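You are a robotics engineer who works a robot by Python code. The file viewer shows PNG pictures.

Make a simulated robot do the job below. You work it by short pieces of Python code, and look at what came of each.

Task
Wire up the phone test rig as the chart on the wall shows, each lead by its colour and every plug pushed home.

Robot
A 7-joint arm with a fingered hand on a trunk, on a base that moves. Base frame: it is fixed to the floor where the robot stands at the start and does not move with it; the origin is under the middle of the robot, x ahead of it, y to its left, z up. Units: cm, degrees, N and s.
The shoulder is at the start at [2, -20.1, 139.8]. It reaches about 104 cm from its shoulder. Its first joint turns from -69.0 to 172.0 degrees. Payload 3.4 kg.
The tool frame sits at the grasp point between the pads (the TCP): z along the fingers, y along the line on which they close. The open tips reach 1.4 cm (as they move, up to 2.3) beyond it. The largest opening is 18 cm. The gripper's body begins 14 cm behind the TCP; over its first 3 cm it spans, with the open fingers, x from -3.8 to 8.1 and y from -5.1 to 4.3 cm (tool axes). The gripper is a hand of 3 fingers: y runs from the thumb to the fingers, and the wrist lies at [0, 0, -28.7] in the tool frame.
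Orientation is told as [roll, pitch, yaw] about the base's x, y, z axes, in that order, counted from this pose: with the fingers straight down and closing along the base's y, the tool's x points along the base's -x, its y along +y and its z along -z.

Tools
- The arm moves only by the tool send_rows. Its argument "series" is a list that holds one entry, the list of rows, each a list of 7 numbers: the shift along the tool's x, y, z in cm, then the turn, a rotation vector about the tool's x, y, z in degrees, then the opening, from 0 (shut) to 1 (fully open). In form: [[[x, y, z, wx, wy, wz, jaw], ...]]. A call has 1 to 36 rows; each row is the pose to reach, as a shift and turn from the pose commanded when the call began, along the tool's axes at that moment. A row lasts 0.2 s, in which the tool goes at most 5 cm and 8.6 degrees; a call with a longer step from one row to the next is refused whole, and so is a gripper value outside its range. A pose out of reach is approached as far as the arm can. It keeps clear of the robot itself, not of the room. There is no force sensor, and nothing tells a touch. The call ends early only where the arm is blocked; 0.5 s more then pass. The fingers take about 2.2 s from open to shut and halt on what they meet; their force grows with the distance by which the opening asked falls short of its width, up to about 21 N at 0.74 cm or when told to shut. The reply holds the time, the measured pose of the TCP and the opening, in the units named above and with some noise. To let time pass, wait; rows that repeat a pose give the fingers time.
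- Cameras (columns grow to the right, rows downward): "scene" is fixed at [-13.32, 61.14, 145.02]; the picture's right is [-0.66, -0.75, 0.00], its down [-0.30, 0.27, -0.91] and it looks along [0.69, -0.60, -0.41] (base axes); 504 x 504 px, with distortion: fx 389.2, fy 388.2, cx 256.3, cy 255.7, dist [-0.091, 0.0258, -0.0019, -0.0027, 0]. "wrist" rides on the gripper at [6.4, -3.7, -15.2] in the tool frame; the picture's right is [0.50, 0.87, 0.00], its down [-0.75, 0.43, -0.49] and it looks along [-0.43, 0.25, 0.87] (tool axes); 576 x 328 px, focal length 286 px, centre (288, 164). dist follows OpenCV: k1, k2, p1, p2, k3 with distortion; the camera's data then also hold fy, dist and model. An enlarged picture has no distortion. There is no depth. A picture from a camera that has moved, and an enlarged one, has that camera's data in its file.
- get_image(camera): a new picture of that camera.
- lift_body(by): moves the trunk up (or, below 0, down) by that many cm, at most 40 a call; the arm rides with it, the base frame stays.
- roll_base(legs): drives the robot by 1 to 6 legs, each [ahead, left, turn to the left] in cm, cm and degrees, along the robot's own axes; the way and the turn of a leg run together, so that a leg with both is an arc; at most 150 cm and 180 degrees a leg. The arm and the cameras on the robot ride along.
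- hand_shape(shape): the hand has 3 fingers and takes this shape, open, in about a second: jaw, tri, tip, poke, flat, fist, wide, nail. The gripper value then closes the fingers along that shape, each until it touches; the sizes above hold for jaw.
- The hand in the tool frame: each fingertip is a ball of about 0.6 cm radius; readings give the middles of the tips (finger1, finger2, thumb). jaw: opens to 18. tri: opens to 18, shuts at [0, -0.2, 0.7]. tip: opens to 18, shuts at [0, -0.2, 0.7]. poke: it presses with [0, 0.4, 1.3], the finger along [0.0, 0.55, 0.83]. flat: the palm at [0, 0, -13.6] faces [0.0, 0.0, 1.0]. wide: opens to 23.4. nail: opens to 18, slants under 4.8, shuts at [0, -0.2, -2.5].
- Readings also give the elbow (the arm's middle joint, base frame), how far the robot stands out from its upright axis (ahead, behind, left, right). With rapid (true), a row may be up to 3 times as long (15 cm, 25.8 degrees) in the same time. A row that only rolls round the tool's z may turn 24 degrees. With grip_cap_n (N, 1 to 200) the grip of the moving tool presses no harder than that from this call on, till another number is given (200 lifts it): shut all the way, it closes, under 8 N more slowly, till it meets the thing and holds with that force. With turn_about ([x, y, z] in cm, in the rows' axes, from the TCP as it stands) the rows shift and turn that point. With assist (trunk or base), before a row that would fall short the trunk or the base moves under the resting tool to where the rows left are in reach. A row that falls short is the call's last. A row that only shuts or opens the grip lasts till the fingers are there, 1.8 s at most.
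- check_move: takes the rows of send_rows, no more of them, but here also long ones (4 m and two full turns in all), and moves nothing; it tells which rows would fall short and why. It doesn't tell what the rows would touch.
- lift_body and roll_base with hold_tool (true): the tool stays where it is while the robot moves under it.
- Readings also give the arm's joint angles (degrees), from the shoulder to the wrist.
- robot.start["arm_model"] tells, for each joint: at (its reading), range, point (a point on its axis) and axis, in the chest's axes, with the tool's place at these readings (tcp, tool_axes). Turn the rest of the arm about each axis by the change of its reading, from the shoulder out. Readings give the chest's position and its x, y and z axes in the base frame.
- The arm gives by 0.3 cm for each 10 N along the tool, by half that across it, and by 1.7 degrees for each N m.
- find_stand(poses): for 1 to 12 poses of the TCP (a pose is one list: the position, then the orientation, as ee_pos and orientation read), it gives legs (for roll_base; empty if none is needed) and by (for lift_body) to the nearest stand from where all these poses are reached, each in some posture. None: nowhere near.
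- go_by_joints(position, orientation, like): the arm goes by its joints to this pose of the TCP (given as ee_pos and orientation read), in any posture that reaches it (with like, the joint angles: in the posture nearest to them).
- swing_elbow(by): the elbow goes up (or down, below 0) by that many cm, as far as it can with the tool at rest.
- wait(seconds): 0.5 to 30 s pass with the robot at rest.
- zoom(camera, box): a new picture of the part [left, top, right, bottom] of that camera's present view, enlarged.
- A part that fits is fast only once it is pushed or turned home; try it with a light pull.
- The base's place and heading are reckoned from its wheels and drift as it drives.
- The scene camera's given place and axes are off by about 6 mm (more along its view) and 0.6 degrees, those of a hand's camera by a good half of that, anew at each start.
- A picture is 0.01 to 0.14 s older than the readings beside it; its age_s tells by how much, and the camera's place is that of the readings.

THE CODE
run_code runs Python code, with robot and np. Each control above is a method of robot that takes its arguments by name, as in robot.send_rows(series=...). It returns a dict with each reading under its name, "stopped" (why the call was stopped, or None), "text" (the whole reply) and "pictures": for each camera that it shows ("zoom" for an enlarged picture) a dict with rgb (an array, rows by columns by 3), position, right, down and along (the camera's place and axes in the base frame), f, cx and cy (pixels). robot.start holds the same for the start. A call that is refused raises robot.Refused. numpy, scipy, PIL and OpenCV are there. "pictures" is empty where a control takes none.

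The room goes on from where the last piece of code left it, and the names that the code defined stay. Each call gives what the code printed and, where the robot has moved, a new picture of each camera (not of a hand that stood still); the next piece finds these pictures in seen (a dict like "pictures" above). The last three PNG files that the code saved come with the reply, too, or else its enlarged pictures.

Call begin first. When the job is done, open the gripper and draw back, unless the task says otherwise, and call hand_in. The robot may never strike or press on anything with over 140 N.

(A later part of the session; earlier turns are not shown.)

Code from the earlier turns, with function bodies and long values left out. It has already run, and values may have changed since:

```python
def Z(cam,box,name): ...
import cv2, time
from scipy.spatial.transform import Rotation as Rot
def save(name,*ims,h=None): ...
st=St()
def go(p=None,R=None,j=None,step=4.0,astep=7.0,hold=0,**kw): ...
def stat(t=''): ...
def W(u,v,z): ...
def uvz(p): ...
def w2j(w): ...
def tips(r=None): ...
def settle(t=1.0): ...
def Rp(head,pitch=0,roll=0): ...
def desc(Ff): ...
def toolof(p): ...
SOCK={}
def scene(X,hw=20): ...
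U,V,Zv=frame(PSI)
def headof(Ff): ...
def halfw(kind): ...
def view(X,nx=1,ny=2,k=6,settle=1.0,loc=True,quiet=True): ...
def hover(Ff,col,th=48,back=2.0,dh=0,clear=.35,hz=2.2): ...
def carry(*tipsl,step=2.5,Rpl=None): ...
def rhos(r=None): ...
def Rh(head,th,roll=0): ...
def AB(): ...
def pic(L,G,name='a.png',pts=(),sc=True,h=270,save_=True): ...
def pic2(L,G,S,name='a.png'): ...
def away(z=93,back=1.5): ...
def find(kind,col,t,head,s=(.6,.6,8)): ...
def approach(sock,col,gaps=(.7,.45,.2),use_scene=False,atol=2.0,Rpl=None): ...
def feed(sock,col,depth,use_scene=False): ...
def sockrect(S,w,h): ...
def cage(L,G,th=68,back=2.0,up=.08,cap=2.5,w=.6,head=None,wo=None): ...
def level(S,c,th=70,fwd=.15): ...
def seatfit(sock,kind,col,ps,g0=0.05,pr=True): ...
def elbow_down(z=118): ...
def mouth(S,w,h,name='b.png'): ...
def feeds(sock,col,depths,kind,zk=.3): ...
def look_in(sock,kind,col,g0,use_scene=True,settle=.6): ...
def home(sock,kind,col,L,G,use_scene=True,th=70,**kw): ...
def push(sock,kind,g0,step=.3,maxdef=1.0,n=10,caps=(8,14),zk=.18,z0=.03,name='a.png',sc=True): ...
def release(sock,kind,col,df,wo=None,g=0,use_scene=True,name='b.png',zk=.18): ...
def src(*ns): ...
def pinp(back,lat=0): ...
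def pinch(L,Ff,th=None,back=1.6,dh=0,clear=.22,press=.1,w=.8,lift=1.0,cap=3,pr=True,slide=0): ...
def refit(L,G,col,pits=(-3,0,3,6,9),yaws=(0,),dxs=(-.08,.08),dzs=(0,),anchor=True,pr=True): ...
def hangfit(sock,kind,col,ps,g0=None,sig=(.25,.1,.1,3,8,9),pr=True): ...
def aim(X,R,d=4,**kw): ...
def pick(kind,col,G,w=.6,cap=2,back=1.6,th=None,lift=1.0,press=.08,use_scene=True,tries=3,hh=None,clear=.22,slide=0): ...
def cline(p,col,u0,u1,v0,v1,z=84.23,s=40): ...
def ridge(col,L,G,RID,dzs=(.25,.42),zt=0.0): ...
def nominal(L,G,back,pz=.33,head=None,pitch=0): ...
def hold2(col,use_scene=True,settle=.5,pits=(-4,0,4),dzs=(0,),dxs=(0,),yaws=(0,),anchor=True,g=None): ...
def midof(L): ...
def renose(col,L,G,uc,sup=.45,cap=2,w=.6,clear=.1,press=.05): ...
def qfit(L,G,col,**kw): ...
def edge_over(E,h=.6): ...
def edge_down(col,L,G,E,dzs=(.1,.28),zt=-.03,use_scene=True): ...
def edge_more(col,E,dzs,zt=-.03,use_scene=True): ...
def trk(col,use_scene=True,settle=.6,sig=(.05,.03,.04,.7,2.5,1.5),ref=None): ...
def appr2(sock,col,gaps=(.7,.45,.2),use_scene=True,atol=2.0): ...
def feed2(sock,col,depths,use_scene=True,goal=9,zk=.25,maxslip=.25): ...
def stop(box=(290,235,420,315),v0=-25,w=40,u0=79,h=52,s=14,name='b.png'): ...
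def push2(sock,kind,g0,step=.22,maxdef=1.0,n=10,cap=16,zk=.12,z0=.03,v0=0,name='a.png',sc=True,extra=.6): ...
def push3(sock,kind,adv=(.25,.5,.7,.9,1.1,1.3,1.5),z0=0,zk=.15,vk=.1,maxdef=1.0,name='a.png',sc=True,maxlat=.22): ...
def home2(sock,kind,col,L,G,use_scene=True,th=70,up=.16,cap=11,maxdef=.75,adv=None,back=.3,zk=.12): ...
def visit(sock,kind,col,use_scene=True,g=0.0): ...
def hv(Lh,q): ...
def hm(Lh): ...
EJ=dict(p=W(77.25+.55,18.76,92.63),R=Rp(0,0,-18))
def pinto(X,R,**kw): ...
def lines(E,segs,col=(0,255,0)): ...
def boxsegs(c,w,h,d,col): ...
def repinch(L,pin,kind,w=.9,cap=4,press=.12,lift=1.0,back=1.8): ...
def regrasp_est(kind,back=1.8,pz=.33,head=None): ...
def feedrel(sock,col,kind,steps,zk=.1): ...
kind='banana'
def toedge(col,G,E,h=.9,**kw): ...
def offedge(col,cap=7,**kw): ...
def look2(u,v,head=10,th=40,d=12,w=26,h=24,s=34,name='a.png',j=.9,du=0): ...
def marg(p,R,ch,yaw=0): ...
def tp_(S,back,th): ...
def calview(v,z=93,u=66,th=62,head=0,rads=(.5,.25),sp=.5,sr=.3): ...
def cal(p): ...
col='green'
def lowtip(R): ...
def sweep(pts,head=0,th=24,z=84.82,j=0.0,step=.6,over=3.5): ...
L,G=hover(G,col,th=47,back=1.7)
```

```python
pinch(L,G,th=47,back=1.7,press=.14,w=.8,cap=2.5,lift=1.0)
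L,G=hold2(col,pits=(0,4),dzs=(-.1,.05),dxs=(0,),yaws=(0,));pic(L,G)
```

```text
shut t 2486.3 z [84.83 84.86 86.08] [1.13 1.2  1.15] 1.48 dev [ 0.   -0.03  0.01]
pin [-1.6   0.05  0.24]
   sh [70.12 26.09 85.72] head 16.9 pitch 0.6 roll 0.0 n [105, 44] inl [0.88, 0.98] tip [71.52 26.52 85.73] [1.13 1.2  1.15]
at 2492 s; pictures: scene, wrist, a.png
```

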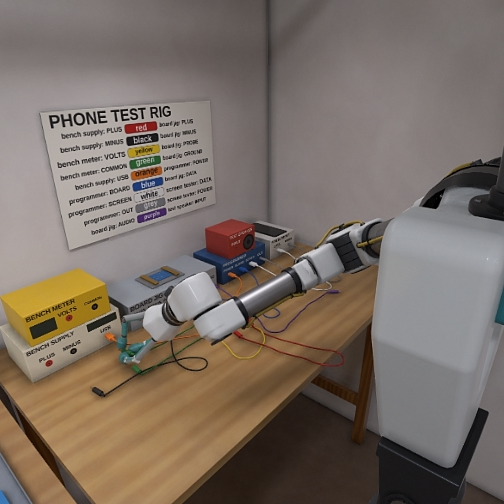

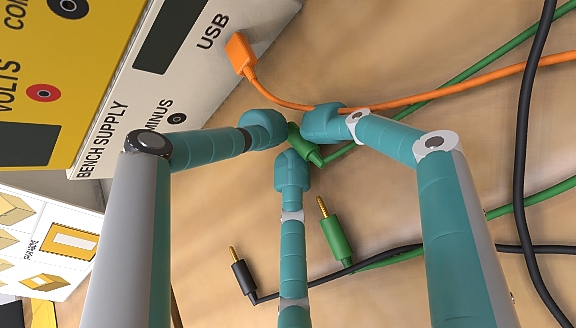

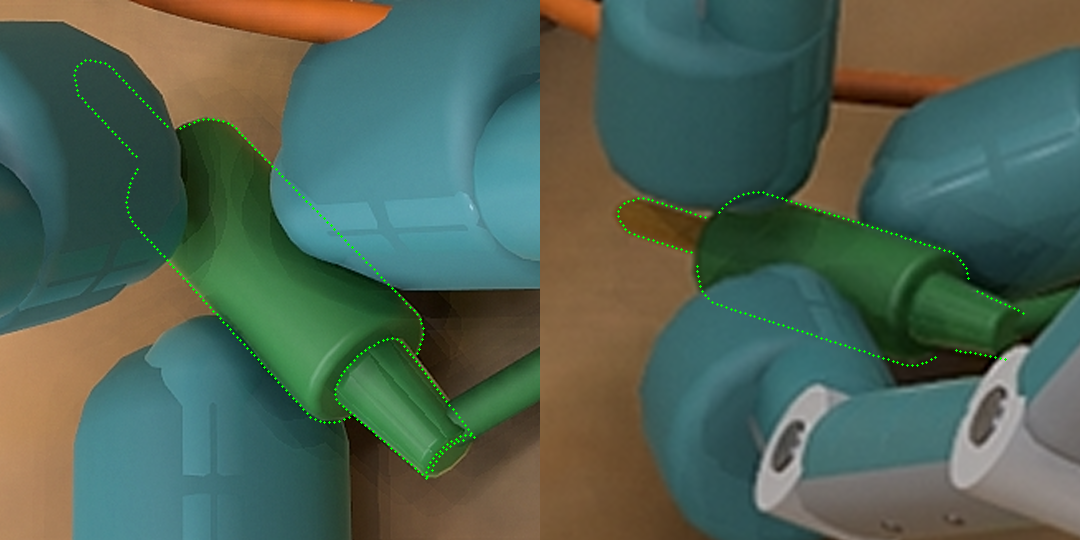

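```python
E=EJ
carry(W(70.5,24.5,89),step=1.0,Rpl=Rp(12));carry(W(71.5,20.5,93),step=1.0,Rpl=Rp(4,2,-10));tg=edge_over(E,.8)
RE=E['R']@Rot.from_euler('y',-3,degrees=True).as_matrix()
carry(tg+W(-5,0,1.2),step=1.0,Rpl=RE);L,G=hold2(col,pits=(0,5,10),dzs=(0,.1));pic(L,G);stat()
```

```text
pin [-1.64  0.02  0.3 ]
   sh [74.47 18.65 94.51] head 0.8 pitch 3.8 roll -18.1 n [108, 16] inl [0.96, 0.94] tip [75.94 18.67 94.61] [1.13 1.2  1.15]
 t 2499.7 pos [69.15, 29.5, 95.44] dev [ 0.12  0.06 -0.01] [-0.15  0.02 -0.17] w 1.47 elb [36.13, -3.26, 114.68] q [66.1, 23.9, -91.7, 98.5, 13.7, -85.7, -106.9]
at 2503 s; pictures: scene, wrist, a.png
```

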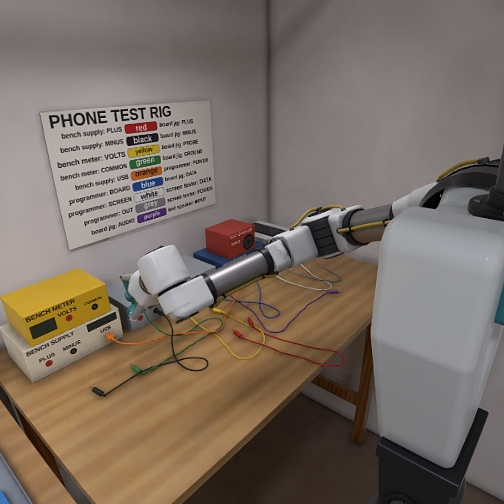

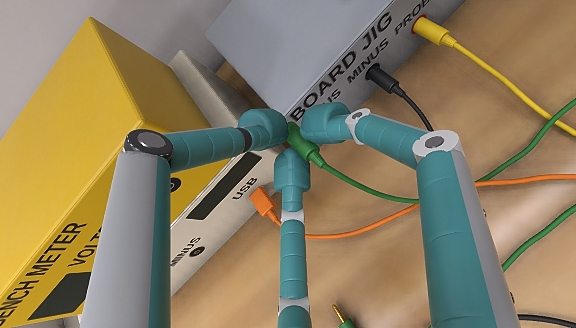

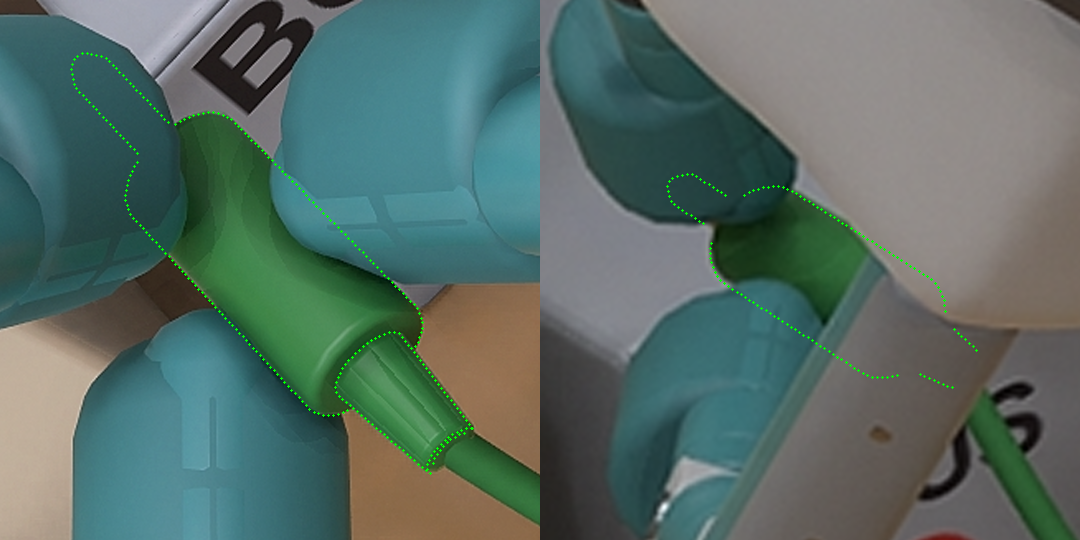

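```python
carry(tg+W(-5,0,1.6),step=1.0,Rpl=E['R']@Rot.from_euler('y',-8,degrees=True).as_matrix());go(grip_cap_n=2,hold=1);L,G=hold2(col,pits=(0,3))
L,G=toedge(col,G,E);L,G=edge_down(col,L,G,E,dzs=(.2,.42,.6,.75),zt=-.04)
```

```text
pin [-1.63  0.03  0.28]
   sh [74.35 18.67 94.8 ] head 3.6 pitch 6.0 roll -18.2 n [112, 29] inl [0.96, 0.76] tip [75.81 18.76 94.96] [1.13 1.22 1.15]
pin [-1.63  0.02  0.3 ]
   sh [79.41 18.85 93.66] head 3.6 pitch 6.5 roll -18.2 n [112, 14] inl [0.96, 0.93] tip [80.87 18.95 93.83] [1.13 1.22 1.15]
pin [-1.68  0.02  0.26]
   sh [79.42 18.79 92.56] head 2.2 pitch 2.7 roll -18.0 n [99, 12] inl [0.89, 0.83] tip [80.89 18.85 92.63] [1.13 1.22 1.15]
   off [-0.06 -0.03 -0.15]
pin [-1.67 -0.05  0.15]
   sh [79.47 18.76 92.49] head 2.3 pitch 2.1 roll -18.0 n [100, 8] inl [0.92, 0.88] tip [80.93 18.81 92.54] [1.23 1.12 1.15]
   off [-0.   -0.07 -0.2 ]
pin [-1.56  0.01 -0.09]
   sh [79.36 18.74 92.63] head 2.3 pitch 2.0 roll -18.0 n [102, 8] inl [0.89, 0.88] tip [80.83 18.8  92.68] [1.23 1.07 1.15]
   off [ 0.01 -0.08 -0.05]
at 2536 s; pictures: scene, wrist, a.png
```

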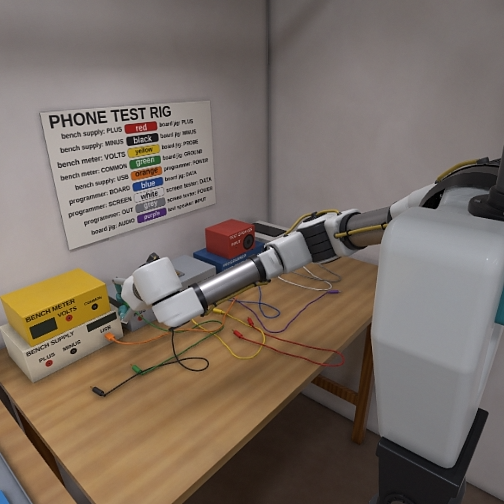

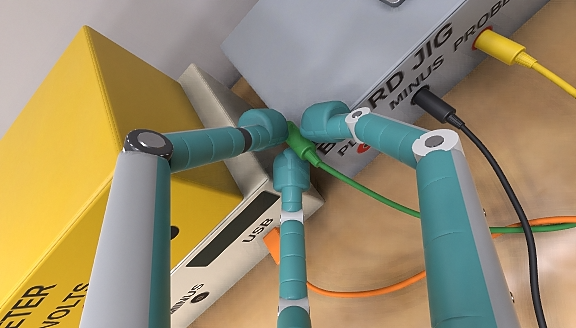

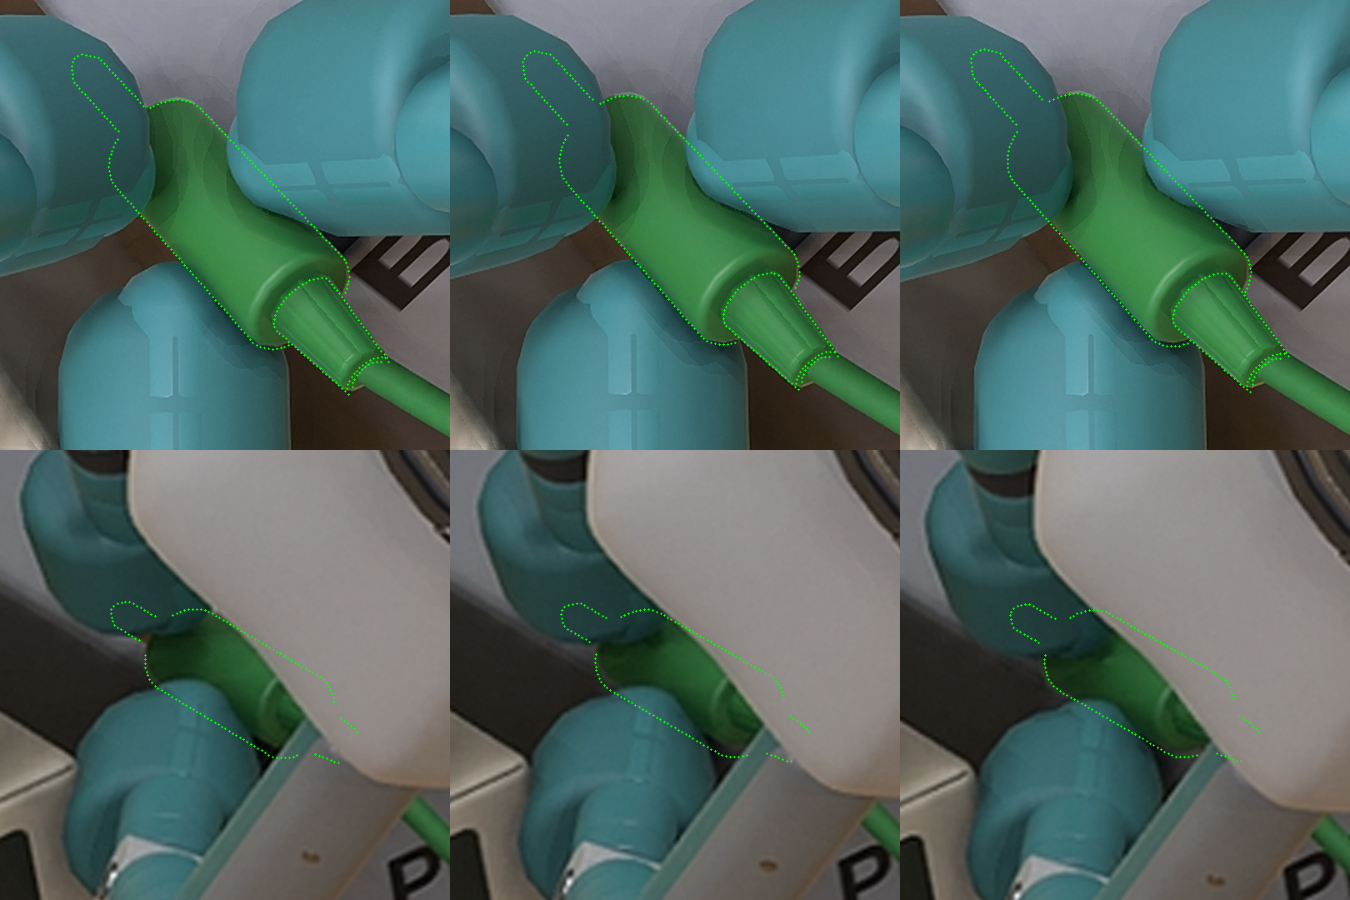

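```python
sock='jGROUND';S=SOCK[sock]
L,G=offedge(col)
carry(W(71,11,92.5),W(70,3,91.5),step=1.0);Z('scene',(90,270,290,400),'b.png');L,G=hold2(col,pits=(-3,0,4));
carry(W(70.5,-1.5,90),S-4.5*U,step=.8);L,G=hold2(col,pits=(-4,0,4),dzs=(0,.1));pic(L,G);stat();Z('scene',(90,270,290,400),'c.png')
```

```text
pin [-1.6  -0.04 -0.02]
   sh [79.39 18.7  93.5 ] head 1.7 pitch -1.9 roll -18.0 n [94, 9] inl [0.87, 0.89] tip [80.86 18.74 93.46] [1.25 1.14 0.89]
pin [-1.52 -0.   -0.04]
   sh [68.54  2.86 91.51] head -0.8 pitch -3.4 roll -0.2 n [98, 21] inl [0.88, 0.81] tip [70.01  2.84 91.42] [1.19 1.06 0.82]
pin [-1.52  0.01 -0.06]
   sh [71.32  0.06 87.21] head 0.3 pitch 0.2 roll -0.1 n [102, 26] inl [0.86, 0.85] tip [72.79  0.07 87.22] [1.19 1.06 0.82]
 t 2548.5 pos [68.7, 10.26, 87.84] dev [ 0.07 -0.19  0.  ] [-0.13 -0.03  0.33] w 1.21 elb [24.38, -21.41, 113.12] q [49.0, 54.1, -87.1, 103.8, -10.1, -49.8, -85.9]
at 2548 s; pictures: scene, wrist, b.png, a.png, c.png
```

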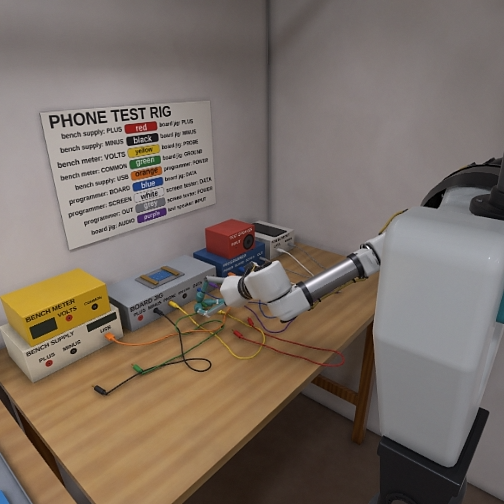

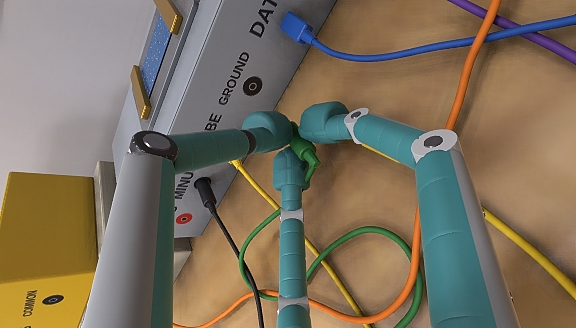

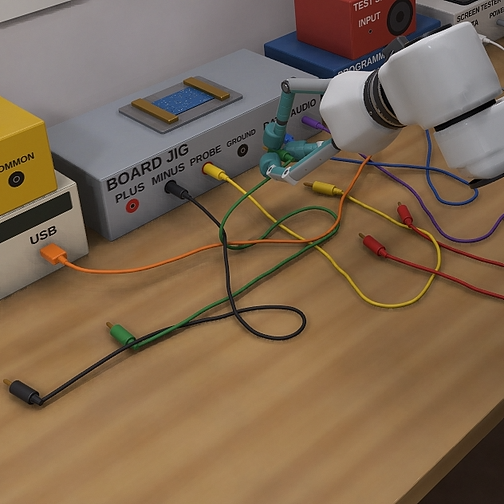

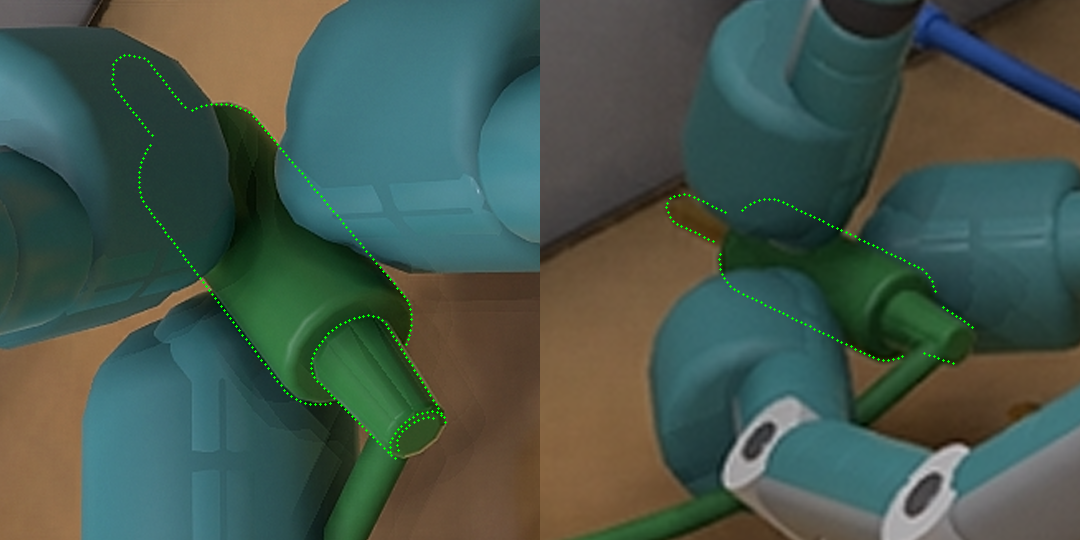

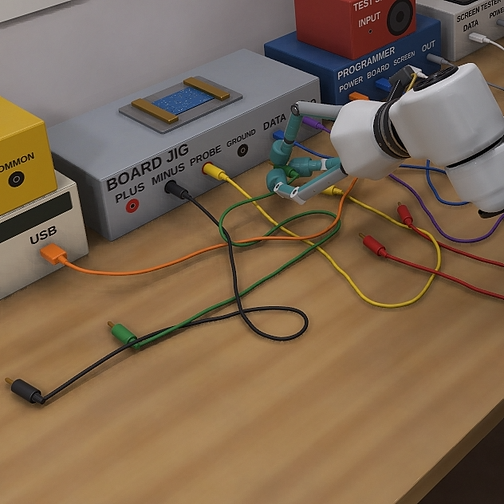

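```python
L,G=appr2(sock,col);pic(L,G,'c.png',pts=[S]);st.ref=dict(st.g)
L,G,give=feed2(sock,col,[.25,.55,.85,1.15],zk=.1,maxslip=.2,goal=.95)
```

```text
appr [-0.73 -0.02 -0.02] dtip [ 0.01 -0.01  0.03] drot [-0.  -0.6 -0.2] [97, 11] [0.84, 1.0]
 appr [-0.47  0.02 -0.02] dtip [ 0.01 -0.    0.02] drot [-0.  -0.4 -0.1] [102, 12] [0.83, 0.83]
 appr [-0.22  0.06 -0.02] dtip [ 0.02 -0.    0.01] drot [-0.  -0.3 -0.2] [100, 10] [0.8, 1.0]
 feed 0.25 hand [0.25 0.04 0.01] tip [0.26 0.03 0.02] give 0.00 pin [-1.55 -0.01 -0.03] ead -0.3 pitch 1.2 roll -0.1 n [98, 11] inl [0.88, 0.82] [1.19 1.06 0.82]
 feed 0.55 hand [0.5  0.05 0.08] tip [0.44 0.02 0.04] give 0.05 pin [-1.44  0.03 -0.02] ead -1.2 pitch 1.6 roll -0.1 n [97, 10] inl [0.87, 0.9] [1.11 1.06 0.58]
 feed 0.85 hand [0.75 0.03 0.09] tip [ 0.61  0.12 -0.19] give 0.10 pin [-1.34  0.04 -0.  ] ead 0.9 pitch -1.0 roll -0.1 n [59, 13] inl [0.86, 0.85] [1.23 1.29 0.83]
 feed 1.15 hand [1.04 0.02 0.08] tip [ 0.89  0.07 -0.23] give 0.11 pin [-1.32  0.04 -0.01] ead -0.1 pitch -1.2 roll -0.1 n [58, 15] inl [0.88, 0.87] [1.26 1.29 0.83]
at 2561 s; pictures: scene, wrist, c.png, a.png
```

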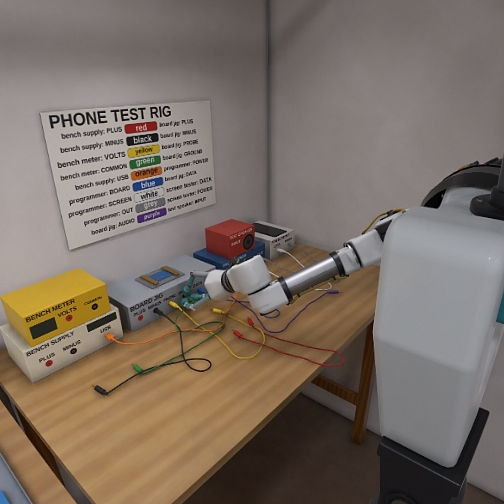

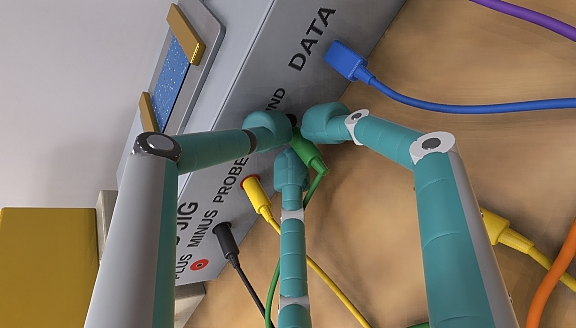

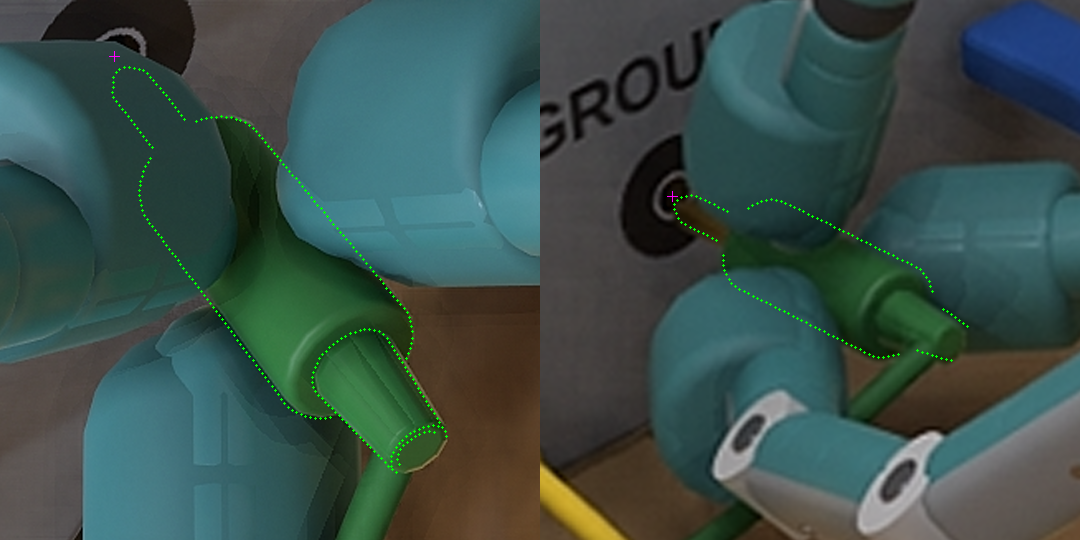

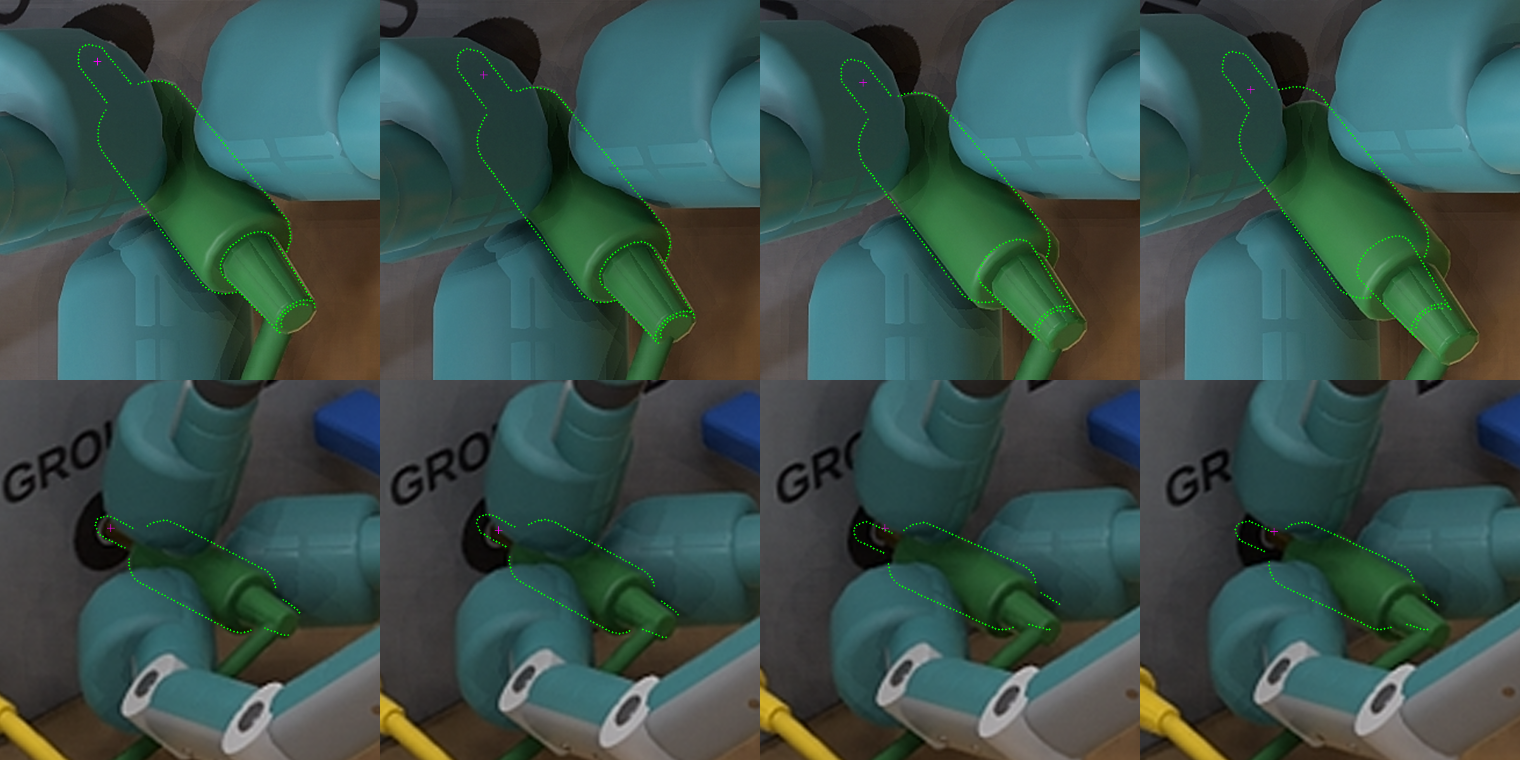

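```python
L=view(S-2.5*U,1,1,4.2,settle=.6);Zs=scene(S-2*U);Zs['inner']=False
G=hangfit(sock,kind,col,[L,Zs],g0=1.05);pic2(L,G,S,'a.png');tp,tR=toolof(L);mid=tp+tR@np.array(st.r['fingertips'])[AB()].mean(0);print('pin',G['R'].T@(mid-G['t']),rhos(),st.j*18,tips())
```

```text
hang gap 0.949 sh [76.3   0.27 87.14] head -1.7 pitch 4.1 roll 0.1 n [100, 15] inl [0.9, 0.93] sd [0.03 0.02 0.03 0.01 0.74 0.47] [104, 103, 103]
pin [-0.96  0.06 -0.05] [1.26 1.29 0.83] 0.8 [[75.43 -0.67 87.01]
 [75.4   1.65 87.09]
 [76.06  0.58 88.23]]
at 2562 s; pictures: scene, wrist, a.png
```

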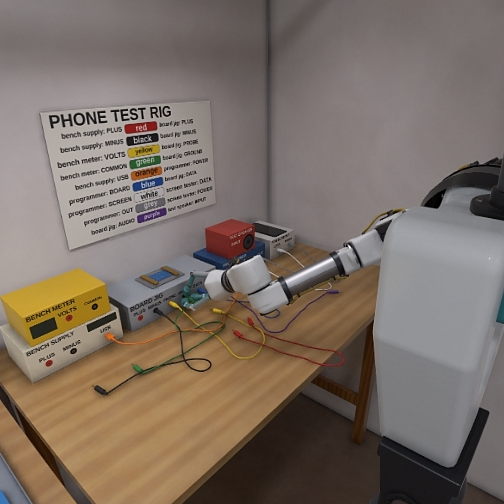

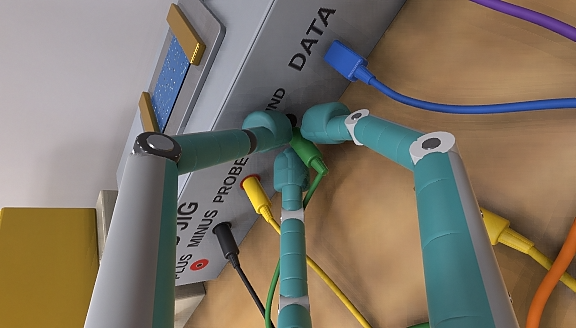

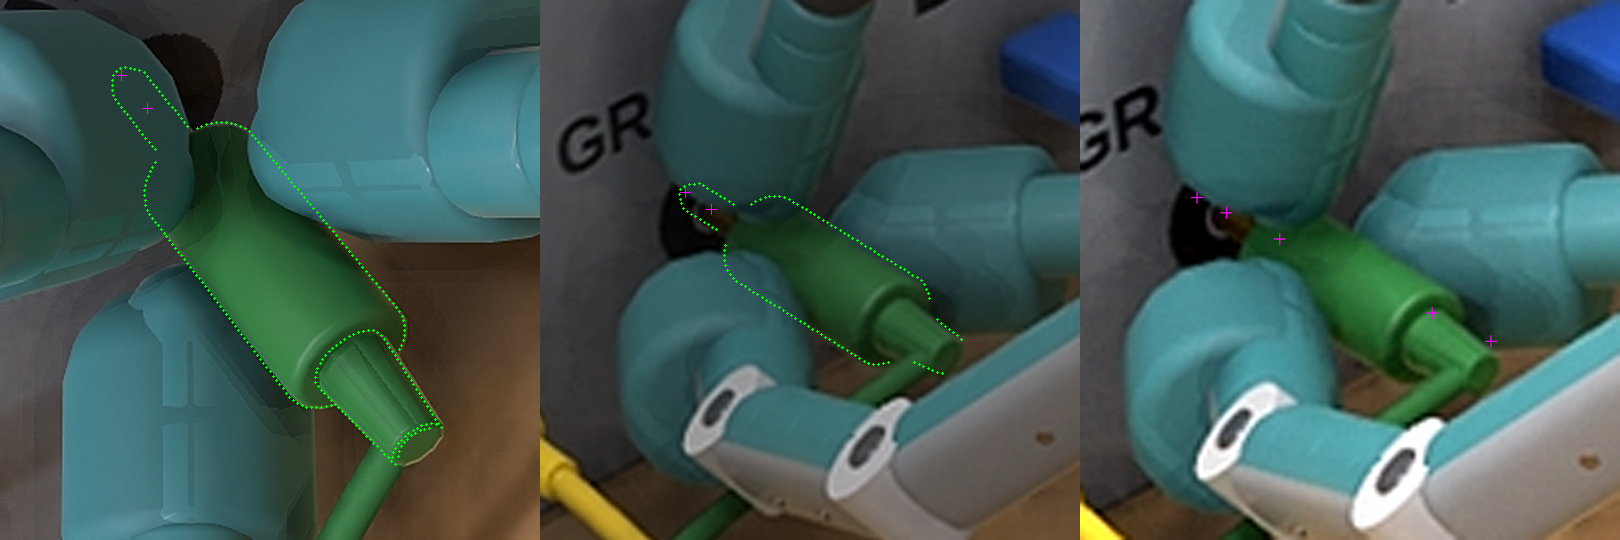

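```python
go(j=w2j(2.4),hold=1);go(st.p+W(-.6,0,.2),step=.3)
L=view(S-2.5*U,1,1,4.2,settle=.6);Zs=scene(S-2*U);Zs['inner']=False
G=hangfit(sock,kind,col,[L,Zs],g0=1.0);pic2(L,G,S,'a.png')
```

```text
hang gap 0.962 sh [76.29  0.41 87.12] head -6.6 pitch 4.6 roll 0.3 n [150, 43] inl [0.9, 1.0] sd [0.02 0.01 0.02 0.03 0.61 0.4 ] [178, 177, 174]
at 2565 s; pictures: scene, wrist, a.png
```

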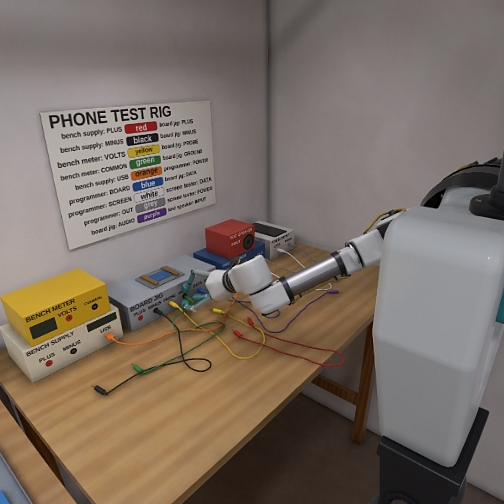

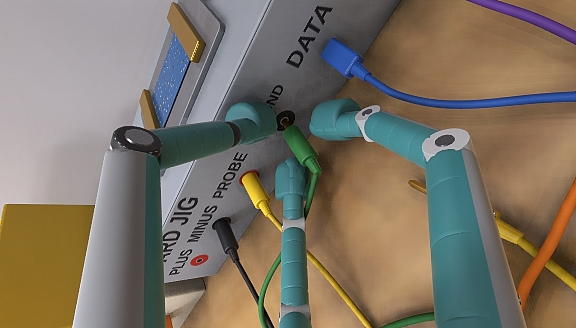

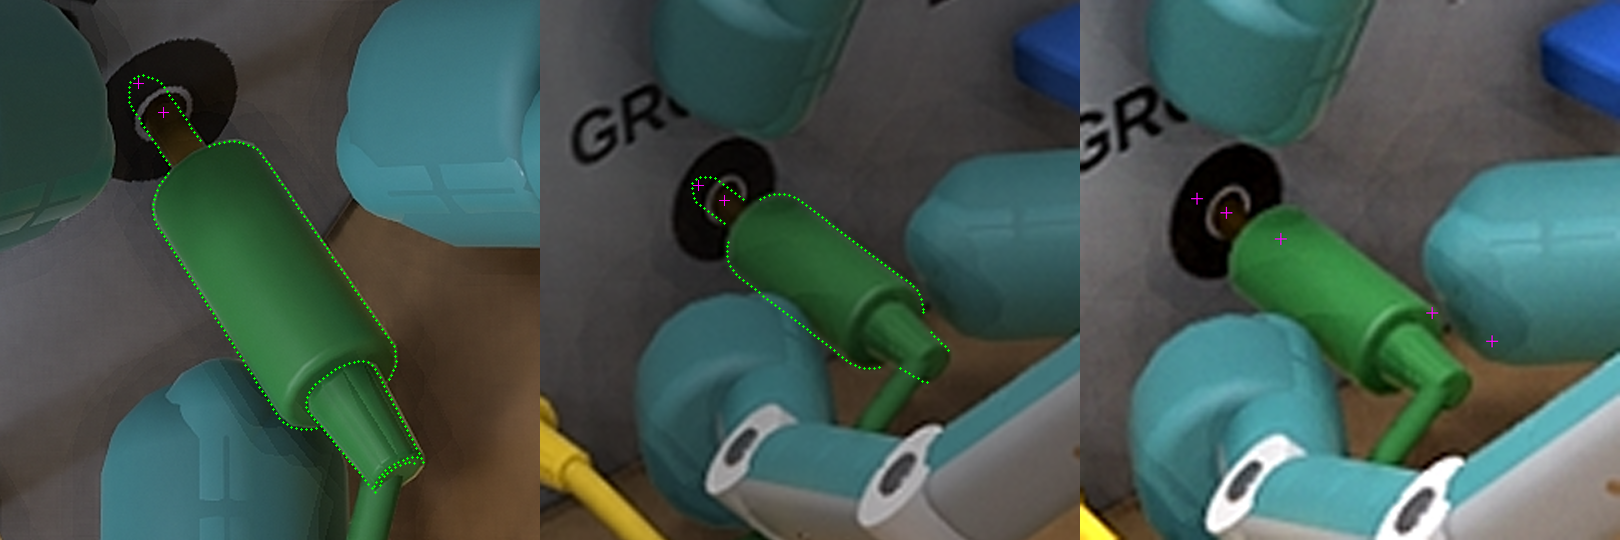

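```python
def bodypush(sock,kind,col,G,adv,use_scene=True,zk=.1,maxdef=.8,maxslip=.3,goal=-.03):
    S=SOCK[sock];p0=st.p.copy();give=0;ims=[];g=G['gap'];b0=None
    for d in adv:
        go(p0+d*U+Zv*zk*give,step=.12,hold=1,tol=1.5);L=view(S-2.2*U,1,1,4.4,settle=.5);tp,tR=toolof(L)
        gv=uvz(st.p+st.coff-tp);give=max(0,gv[0]);cen=uvz(tp+tR@[0,0,.71]-S)
        ps=[L]+([scene(S-2*U)] if use_scene else [])
        if use_scene: ps[1]['inner']=False
        H=hangfit(sock,kind,col,ps,g0=max(0,g-.12),sig=(.25,.05,.05,3,3,3),pr=False);g=H['gap'];back=-cen[0]-g;b0=back if b0 is None else b0
        print(f" push {d} give {gv} centre {cen} gap {g:.2f} back {back:.2f}",desc(H).split(' sd')[0][24:],rhos())
        ims.append(np.vstack([cv2.resize(i,(330,330)) for i in pic(L,H,save_=False,sc=use_scene,pts=[S])]))
        if give>maxdef or b0-back>maxslip or g<goal or abs(cen[1])>.25: break
    save('a.png',*ims[-5:]);return L,H,give
c=cage(L,G,th=68,back=1.9,up=0,cap=3,w=.7,head=-3);level(S,c,68,0.0)
go(st.p+[0,0,.05],grip_cap_n=7,hold=2);go(j=w2j(.3),grip_cap_n=11,hold=2);print(rhos())
L,G,give=bodypush(sock,kind,col,G,[.15,.4,.65])
```

```text
cage [1.08 1.12 1.16] 1.34 [[74.13, -0.35, 86.55], [74.14, 1.54, 86.49], [74.8, 0.62, 88.12]] [74.41  0.62 86.96]
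[0.95 1.09 1.01]
 push 0.15 give [ 0.18 -0.09  0.03] centre [-2.91  0.09  0.02] gap 1.19 back 1.72 ead -2.9 pitch -0.2 roll -0.0 n [96, 14] inl [0.82, 0.86] [0.95 1.09 1.01]
 push 0.4 give [ 0.22 -0.1  -0.01] centre [-2.7   0.09  0.08] gap 0.93 back 1.77 ead -4.2 pitch 1.0 roll 0.0 n [92, 11] inl [0.87, 0.55] [0.94 1.09 0.91]
 push 0.65 give [ 0.16 -0.09 -0.01] centre [-2.39  0.09  0.08] gap 0.64 back 1.75 ead -4.4 pitch 0.7 roll 0.0 n [91, 13] inl [0.88, 0.92] [0.94 1.09 0.91]
at 2577 s; pictures: scene, wrist, a.png
```

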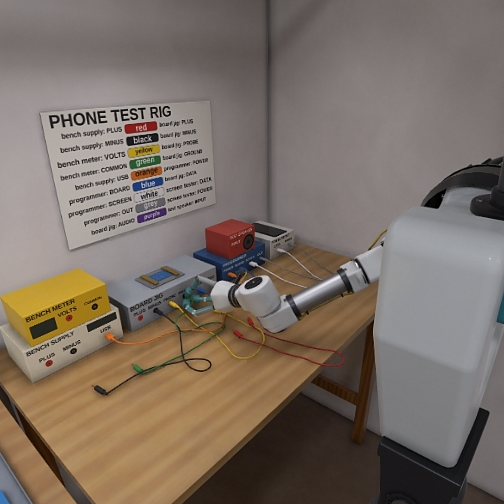

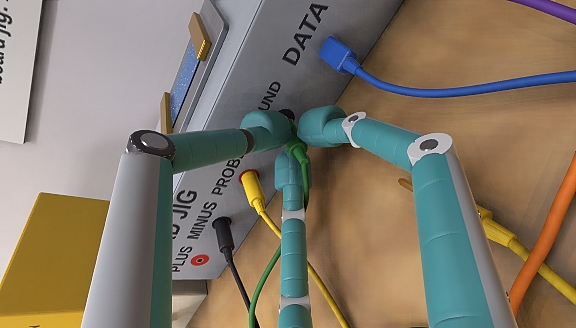

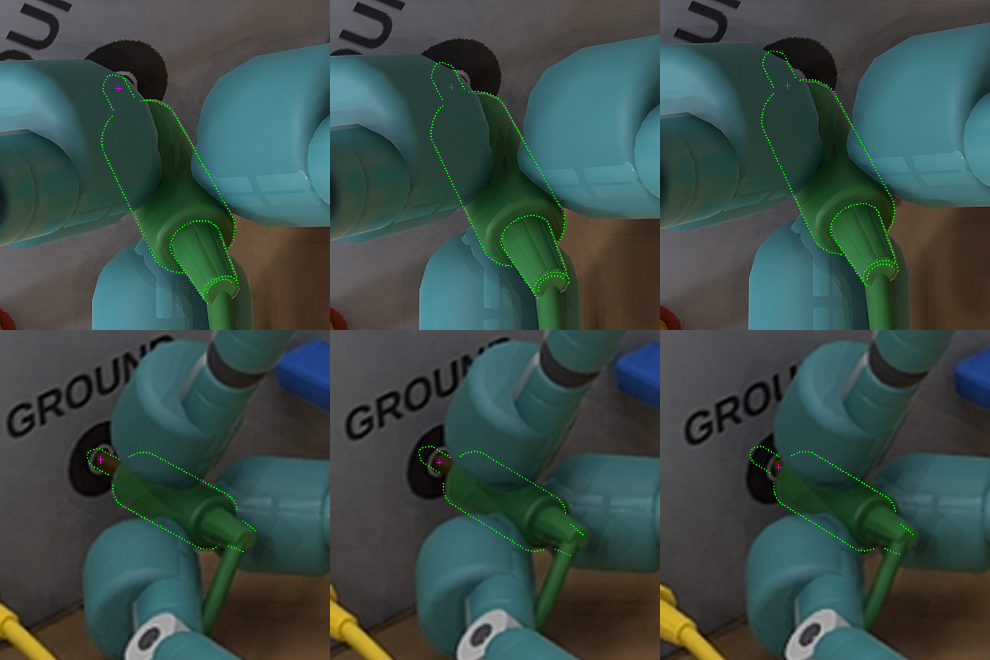

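```python
go(st.p-.12*V,hold=1);go(grip_cap_n=14,hold=1)
L,G,give=bodypush(sock,kind,col,G,[.25,.5,.75,1.0,1.2])
```

```text
push 0.25 give [ 0.22 -0.12 -0.05] centre [-2.2   0.    0.12] gap 0.50 back 1.71 ead -2.8 pitch 0.9 roll 0.0 n [86, 11] inl [0.94, 0.91] [1.02 1.01 0.79]
 push 0.5 give [ 0.37 -0.1  -0.02] centre [-2.1  -0.02  0.11] gap 0.44 back 1.65 ead -1.5 pitch 0.2 roll 0.0 n [88, 10] inl [0.89, 0.9] [0.94 1.02 0.79]
 push 0.75 give [ 0.51 -0.11 -0.01] centre [-1.99 -0.02  0.11] gap 0.34 back 1.65 ead -2.4 pitch 1.6 roll 0.0 n [85, 10] inl [0.94, 0.9] [0.87 1.02 0.79]
 push 1.0 give [ 0.35 -0.09  0.  ] centre [-1.58 -0.03  0.12] gap -0.07 back 1.65 ead -2.2 pitch 1.6 roll 0.0 n [86, 8] inl [0.93, 0.75] [1.01 1.02 0.79]
at 2584 s; pictures: scene, wrist, a.png
```

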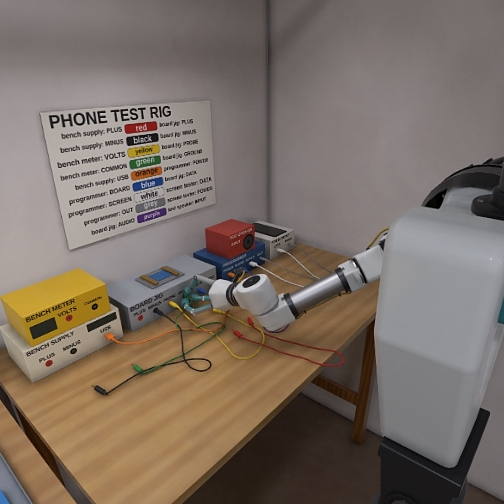

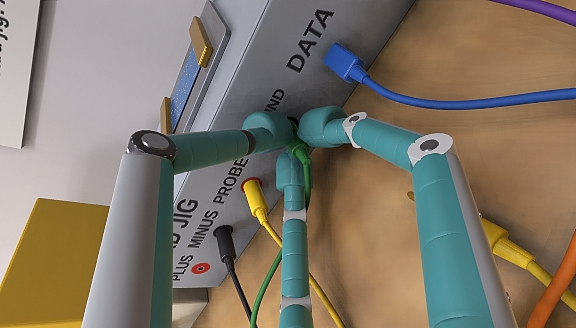

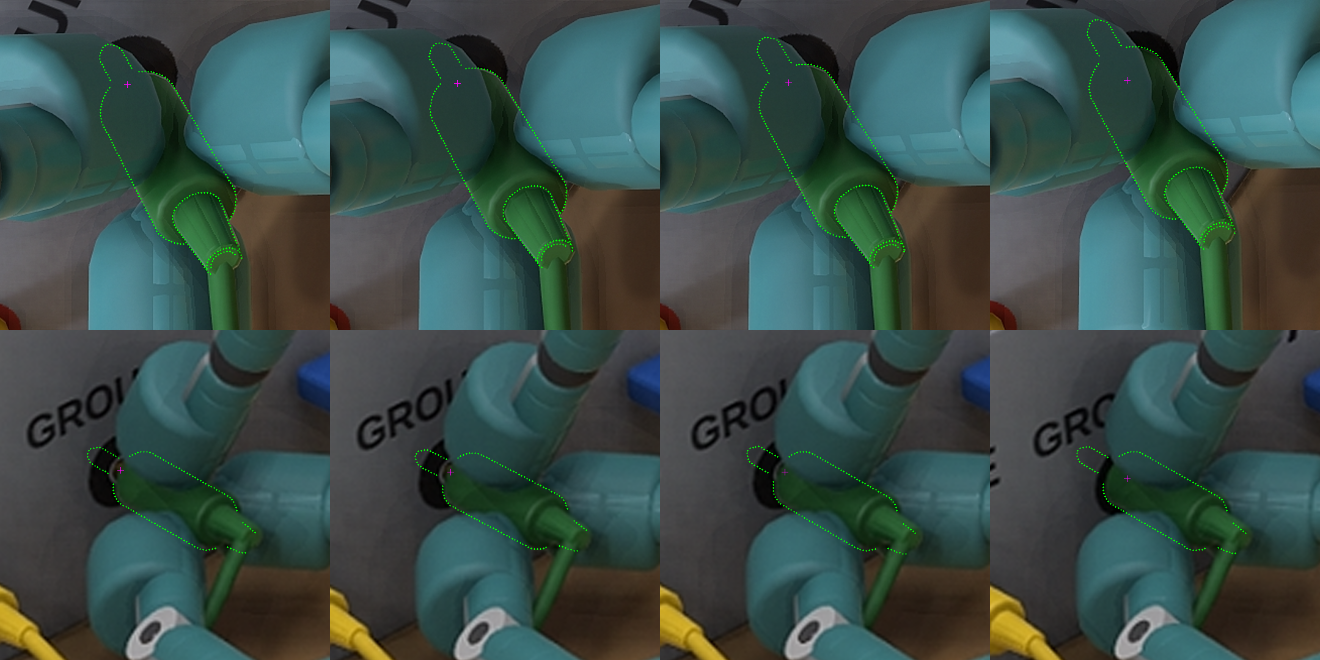

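```python
L,G,give=bodypush(sock,kind,col,G,[.22]);L,G=release(sock,kind,col,give,g=0)
```

```text
push 0.22 give [ 0.51 -0.09 -0.01] centre [-1.52 -0.04  0.13] gap -0.07 back 1.59 ead -1.2 pitch 0.3 roll 0.0 n [87, 9] inl [0.92, 1.0] [0.91 1.02 0.79]
seat gap -0.054 sh [77.31  0.26 87.21] head -2.0 pitch 0.7 roll 0.0 n [142, 59] inl [0.92, 1.0] sd [0.03 0.01 0.02 0.01 0.46 0.35]
at 2590 s; pictures: scene, wrist, a.png, b.png
```

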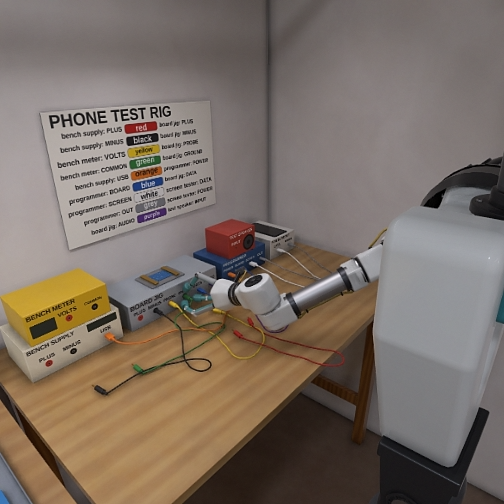

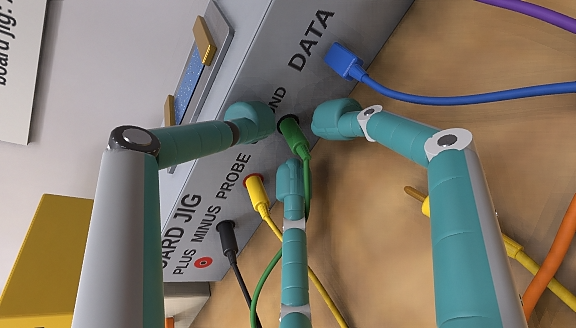

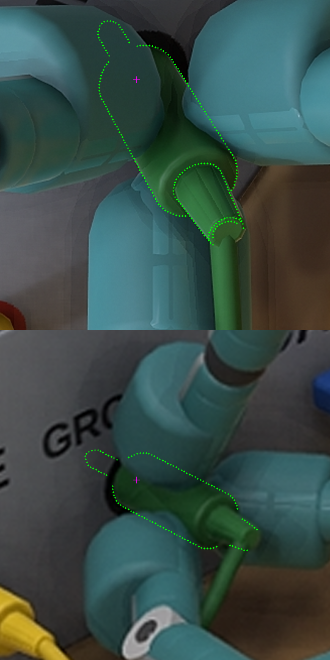

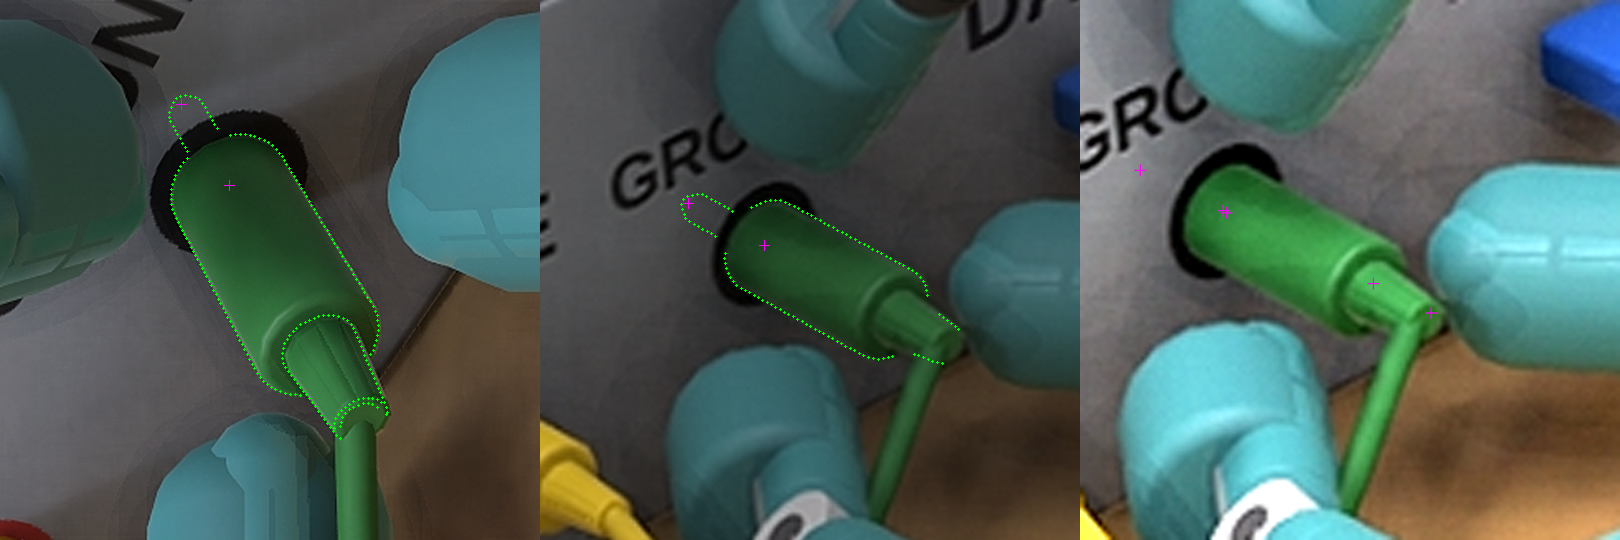

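```python
away(z=96);go(W(58,22,97),Rh(5,50),j=.25,step=3);col='black'
q=look2(63,30,head=8,th=42,d=13,j=.6);stat()
```

```text
t 2596.7 pos [53.91, 32.5, 95.33] dev [ 0.06 -0.05  0.14] [ 0.03 -0.1   0.1 ] w 10.71 elb [33.42, -9.05, 112.75] q [61.0, 32.5, -89.4, 124.9, 18.5, -87.0, -95.9]
at 2597 s; pictures: scene, wrist, a.png
```

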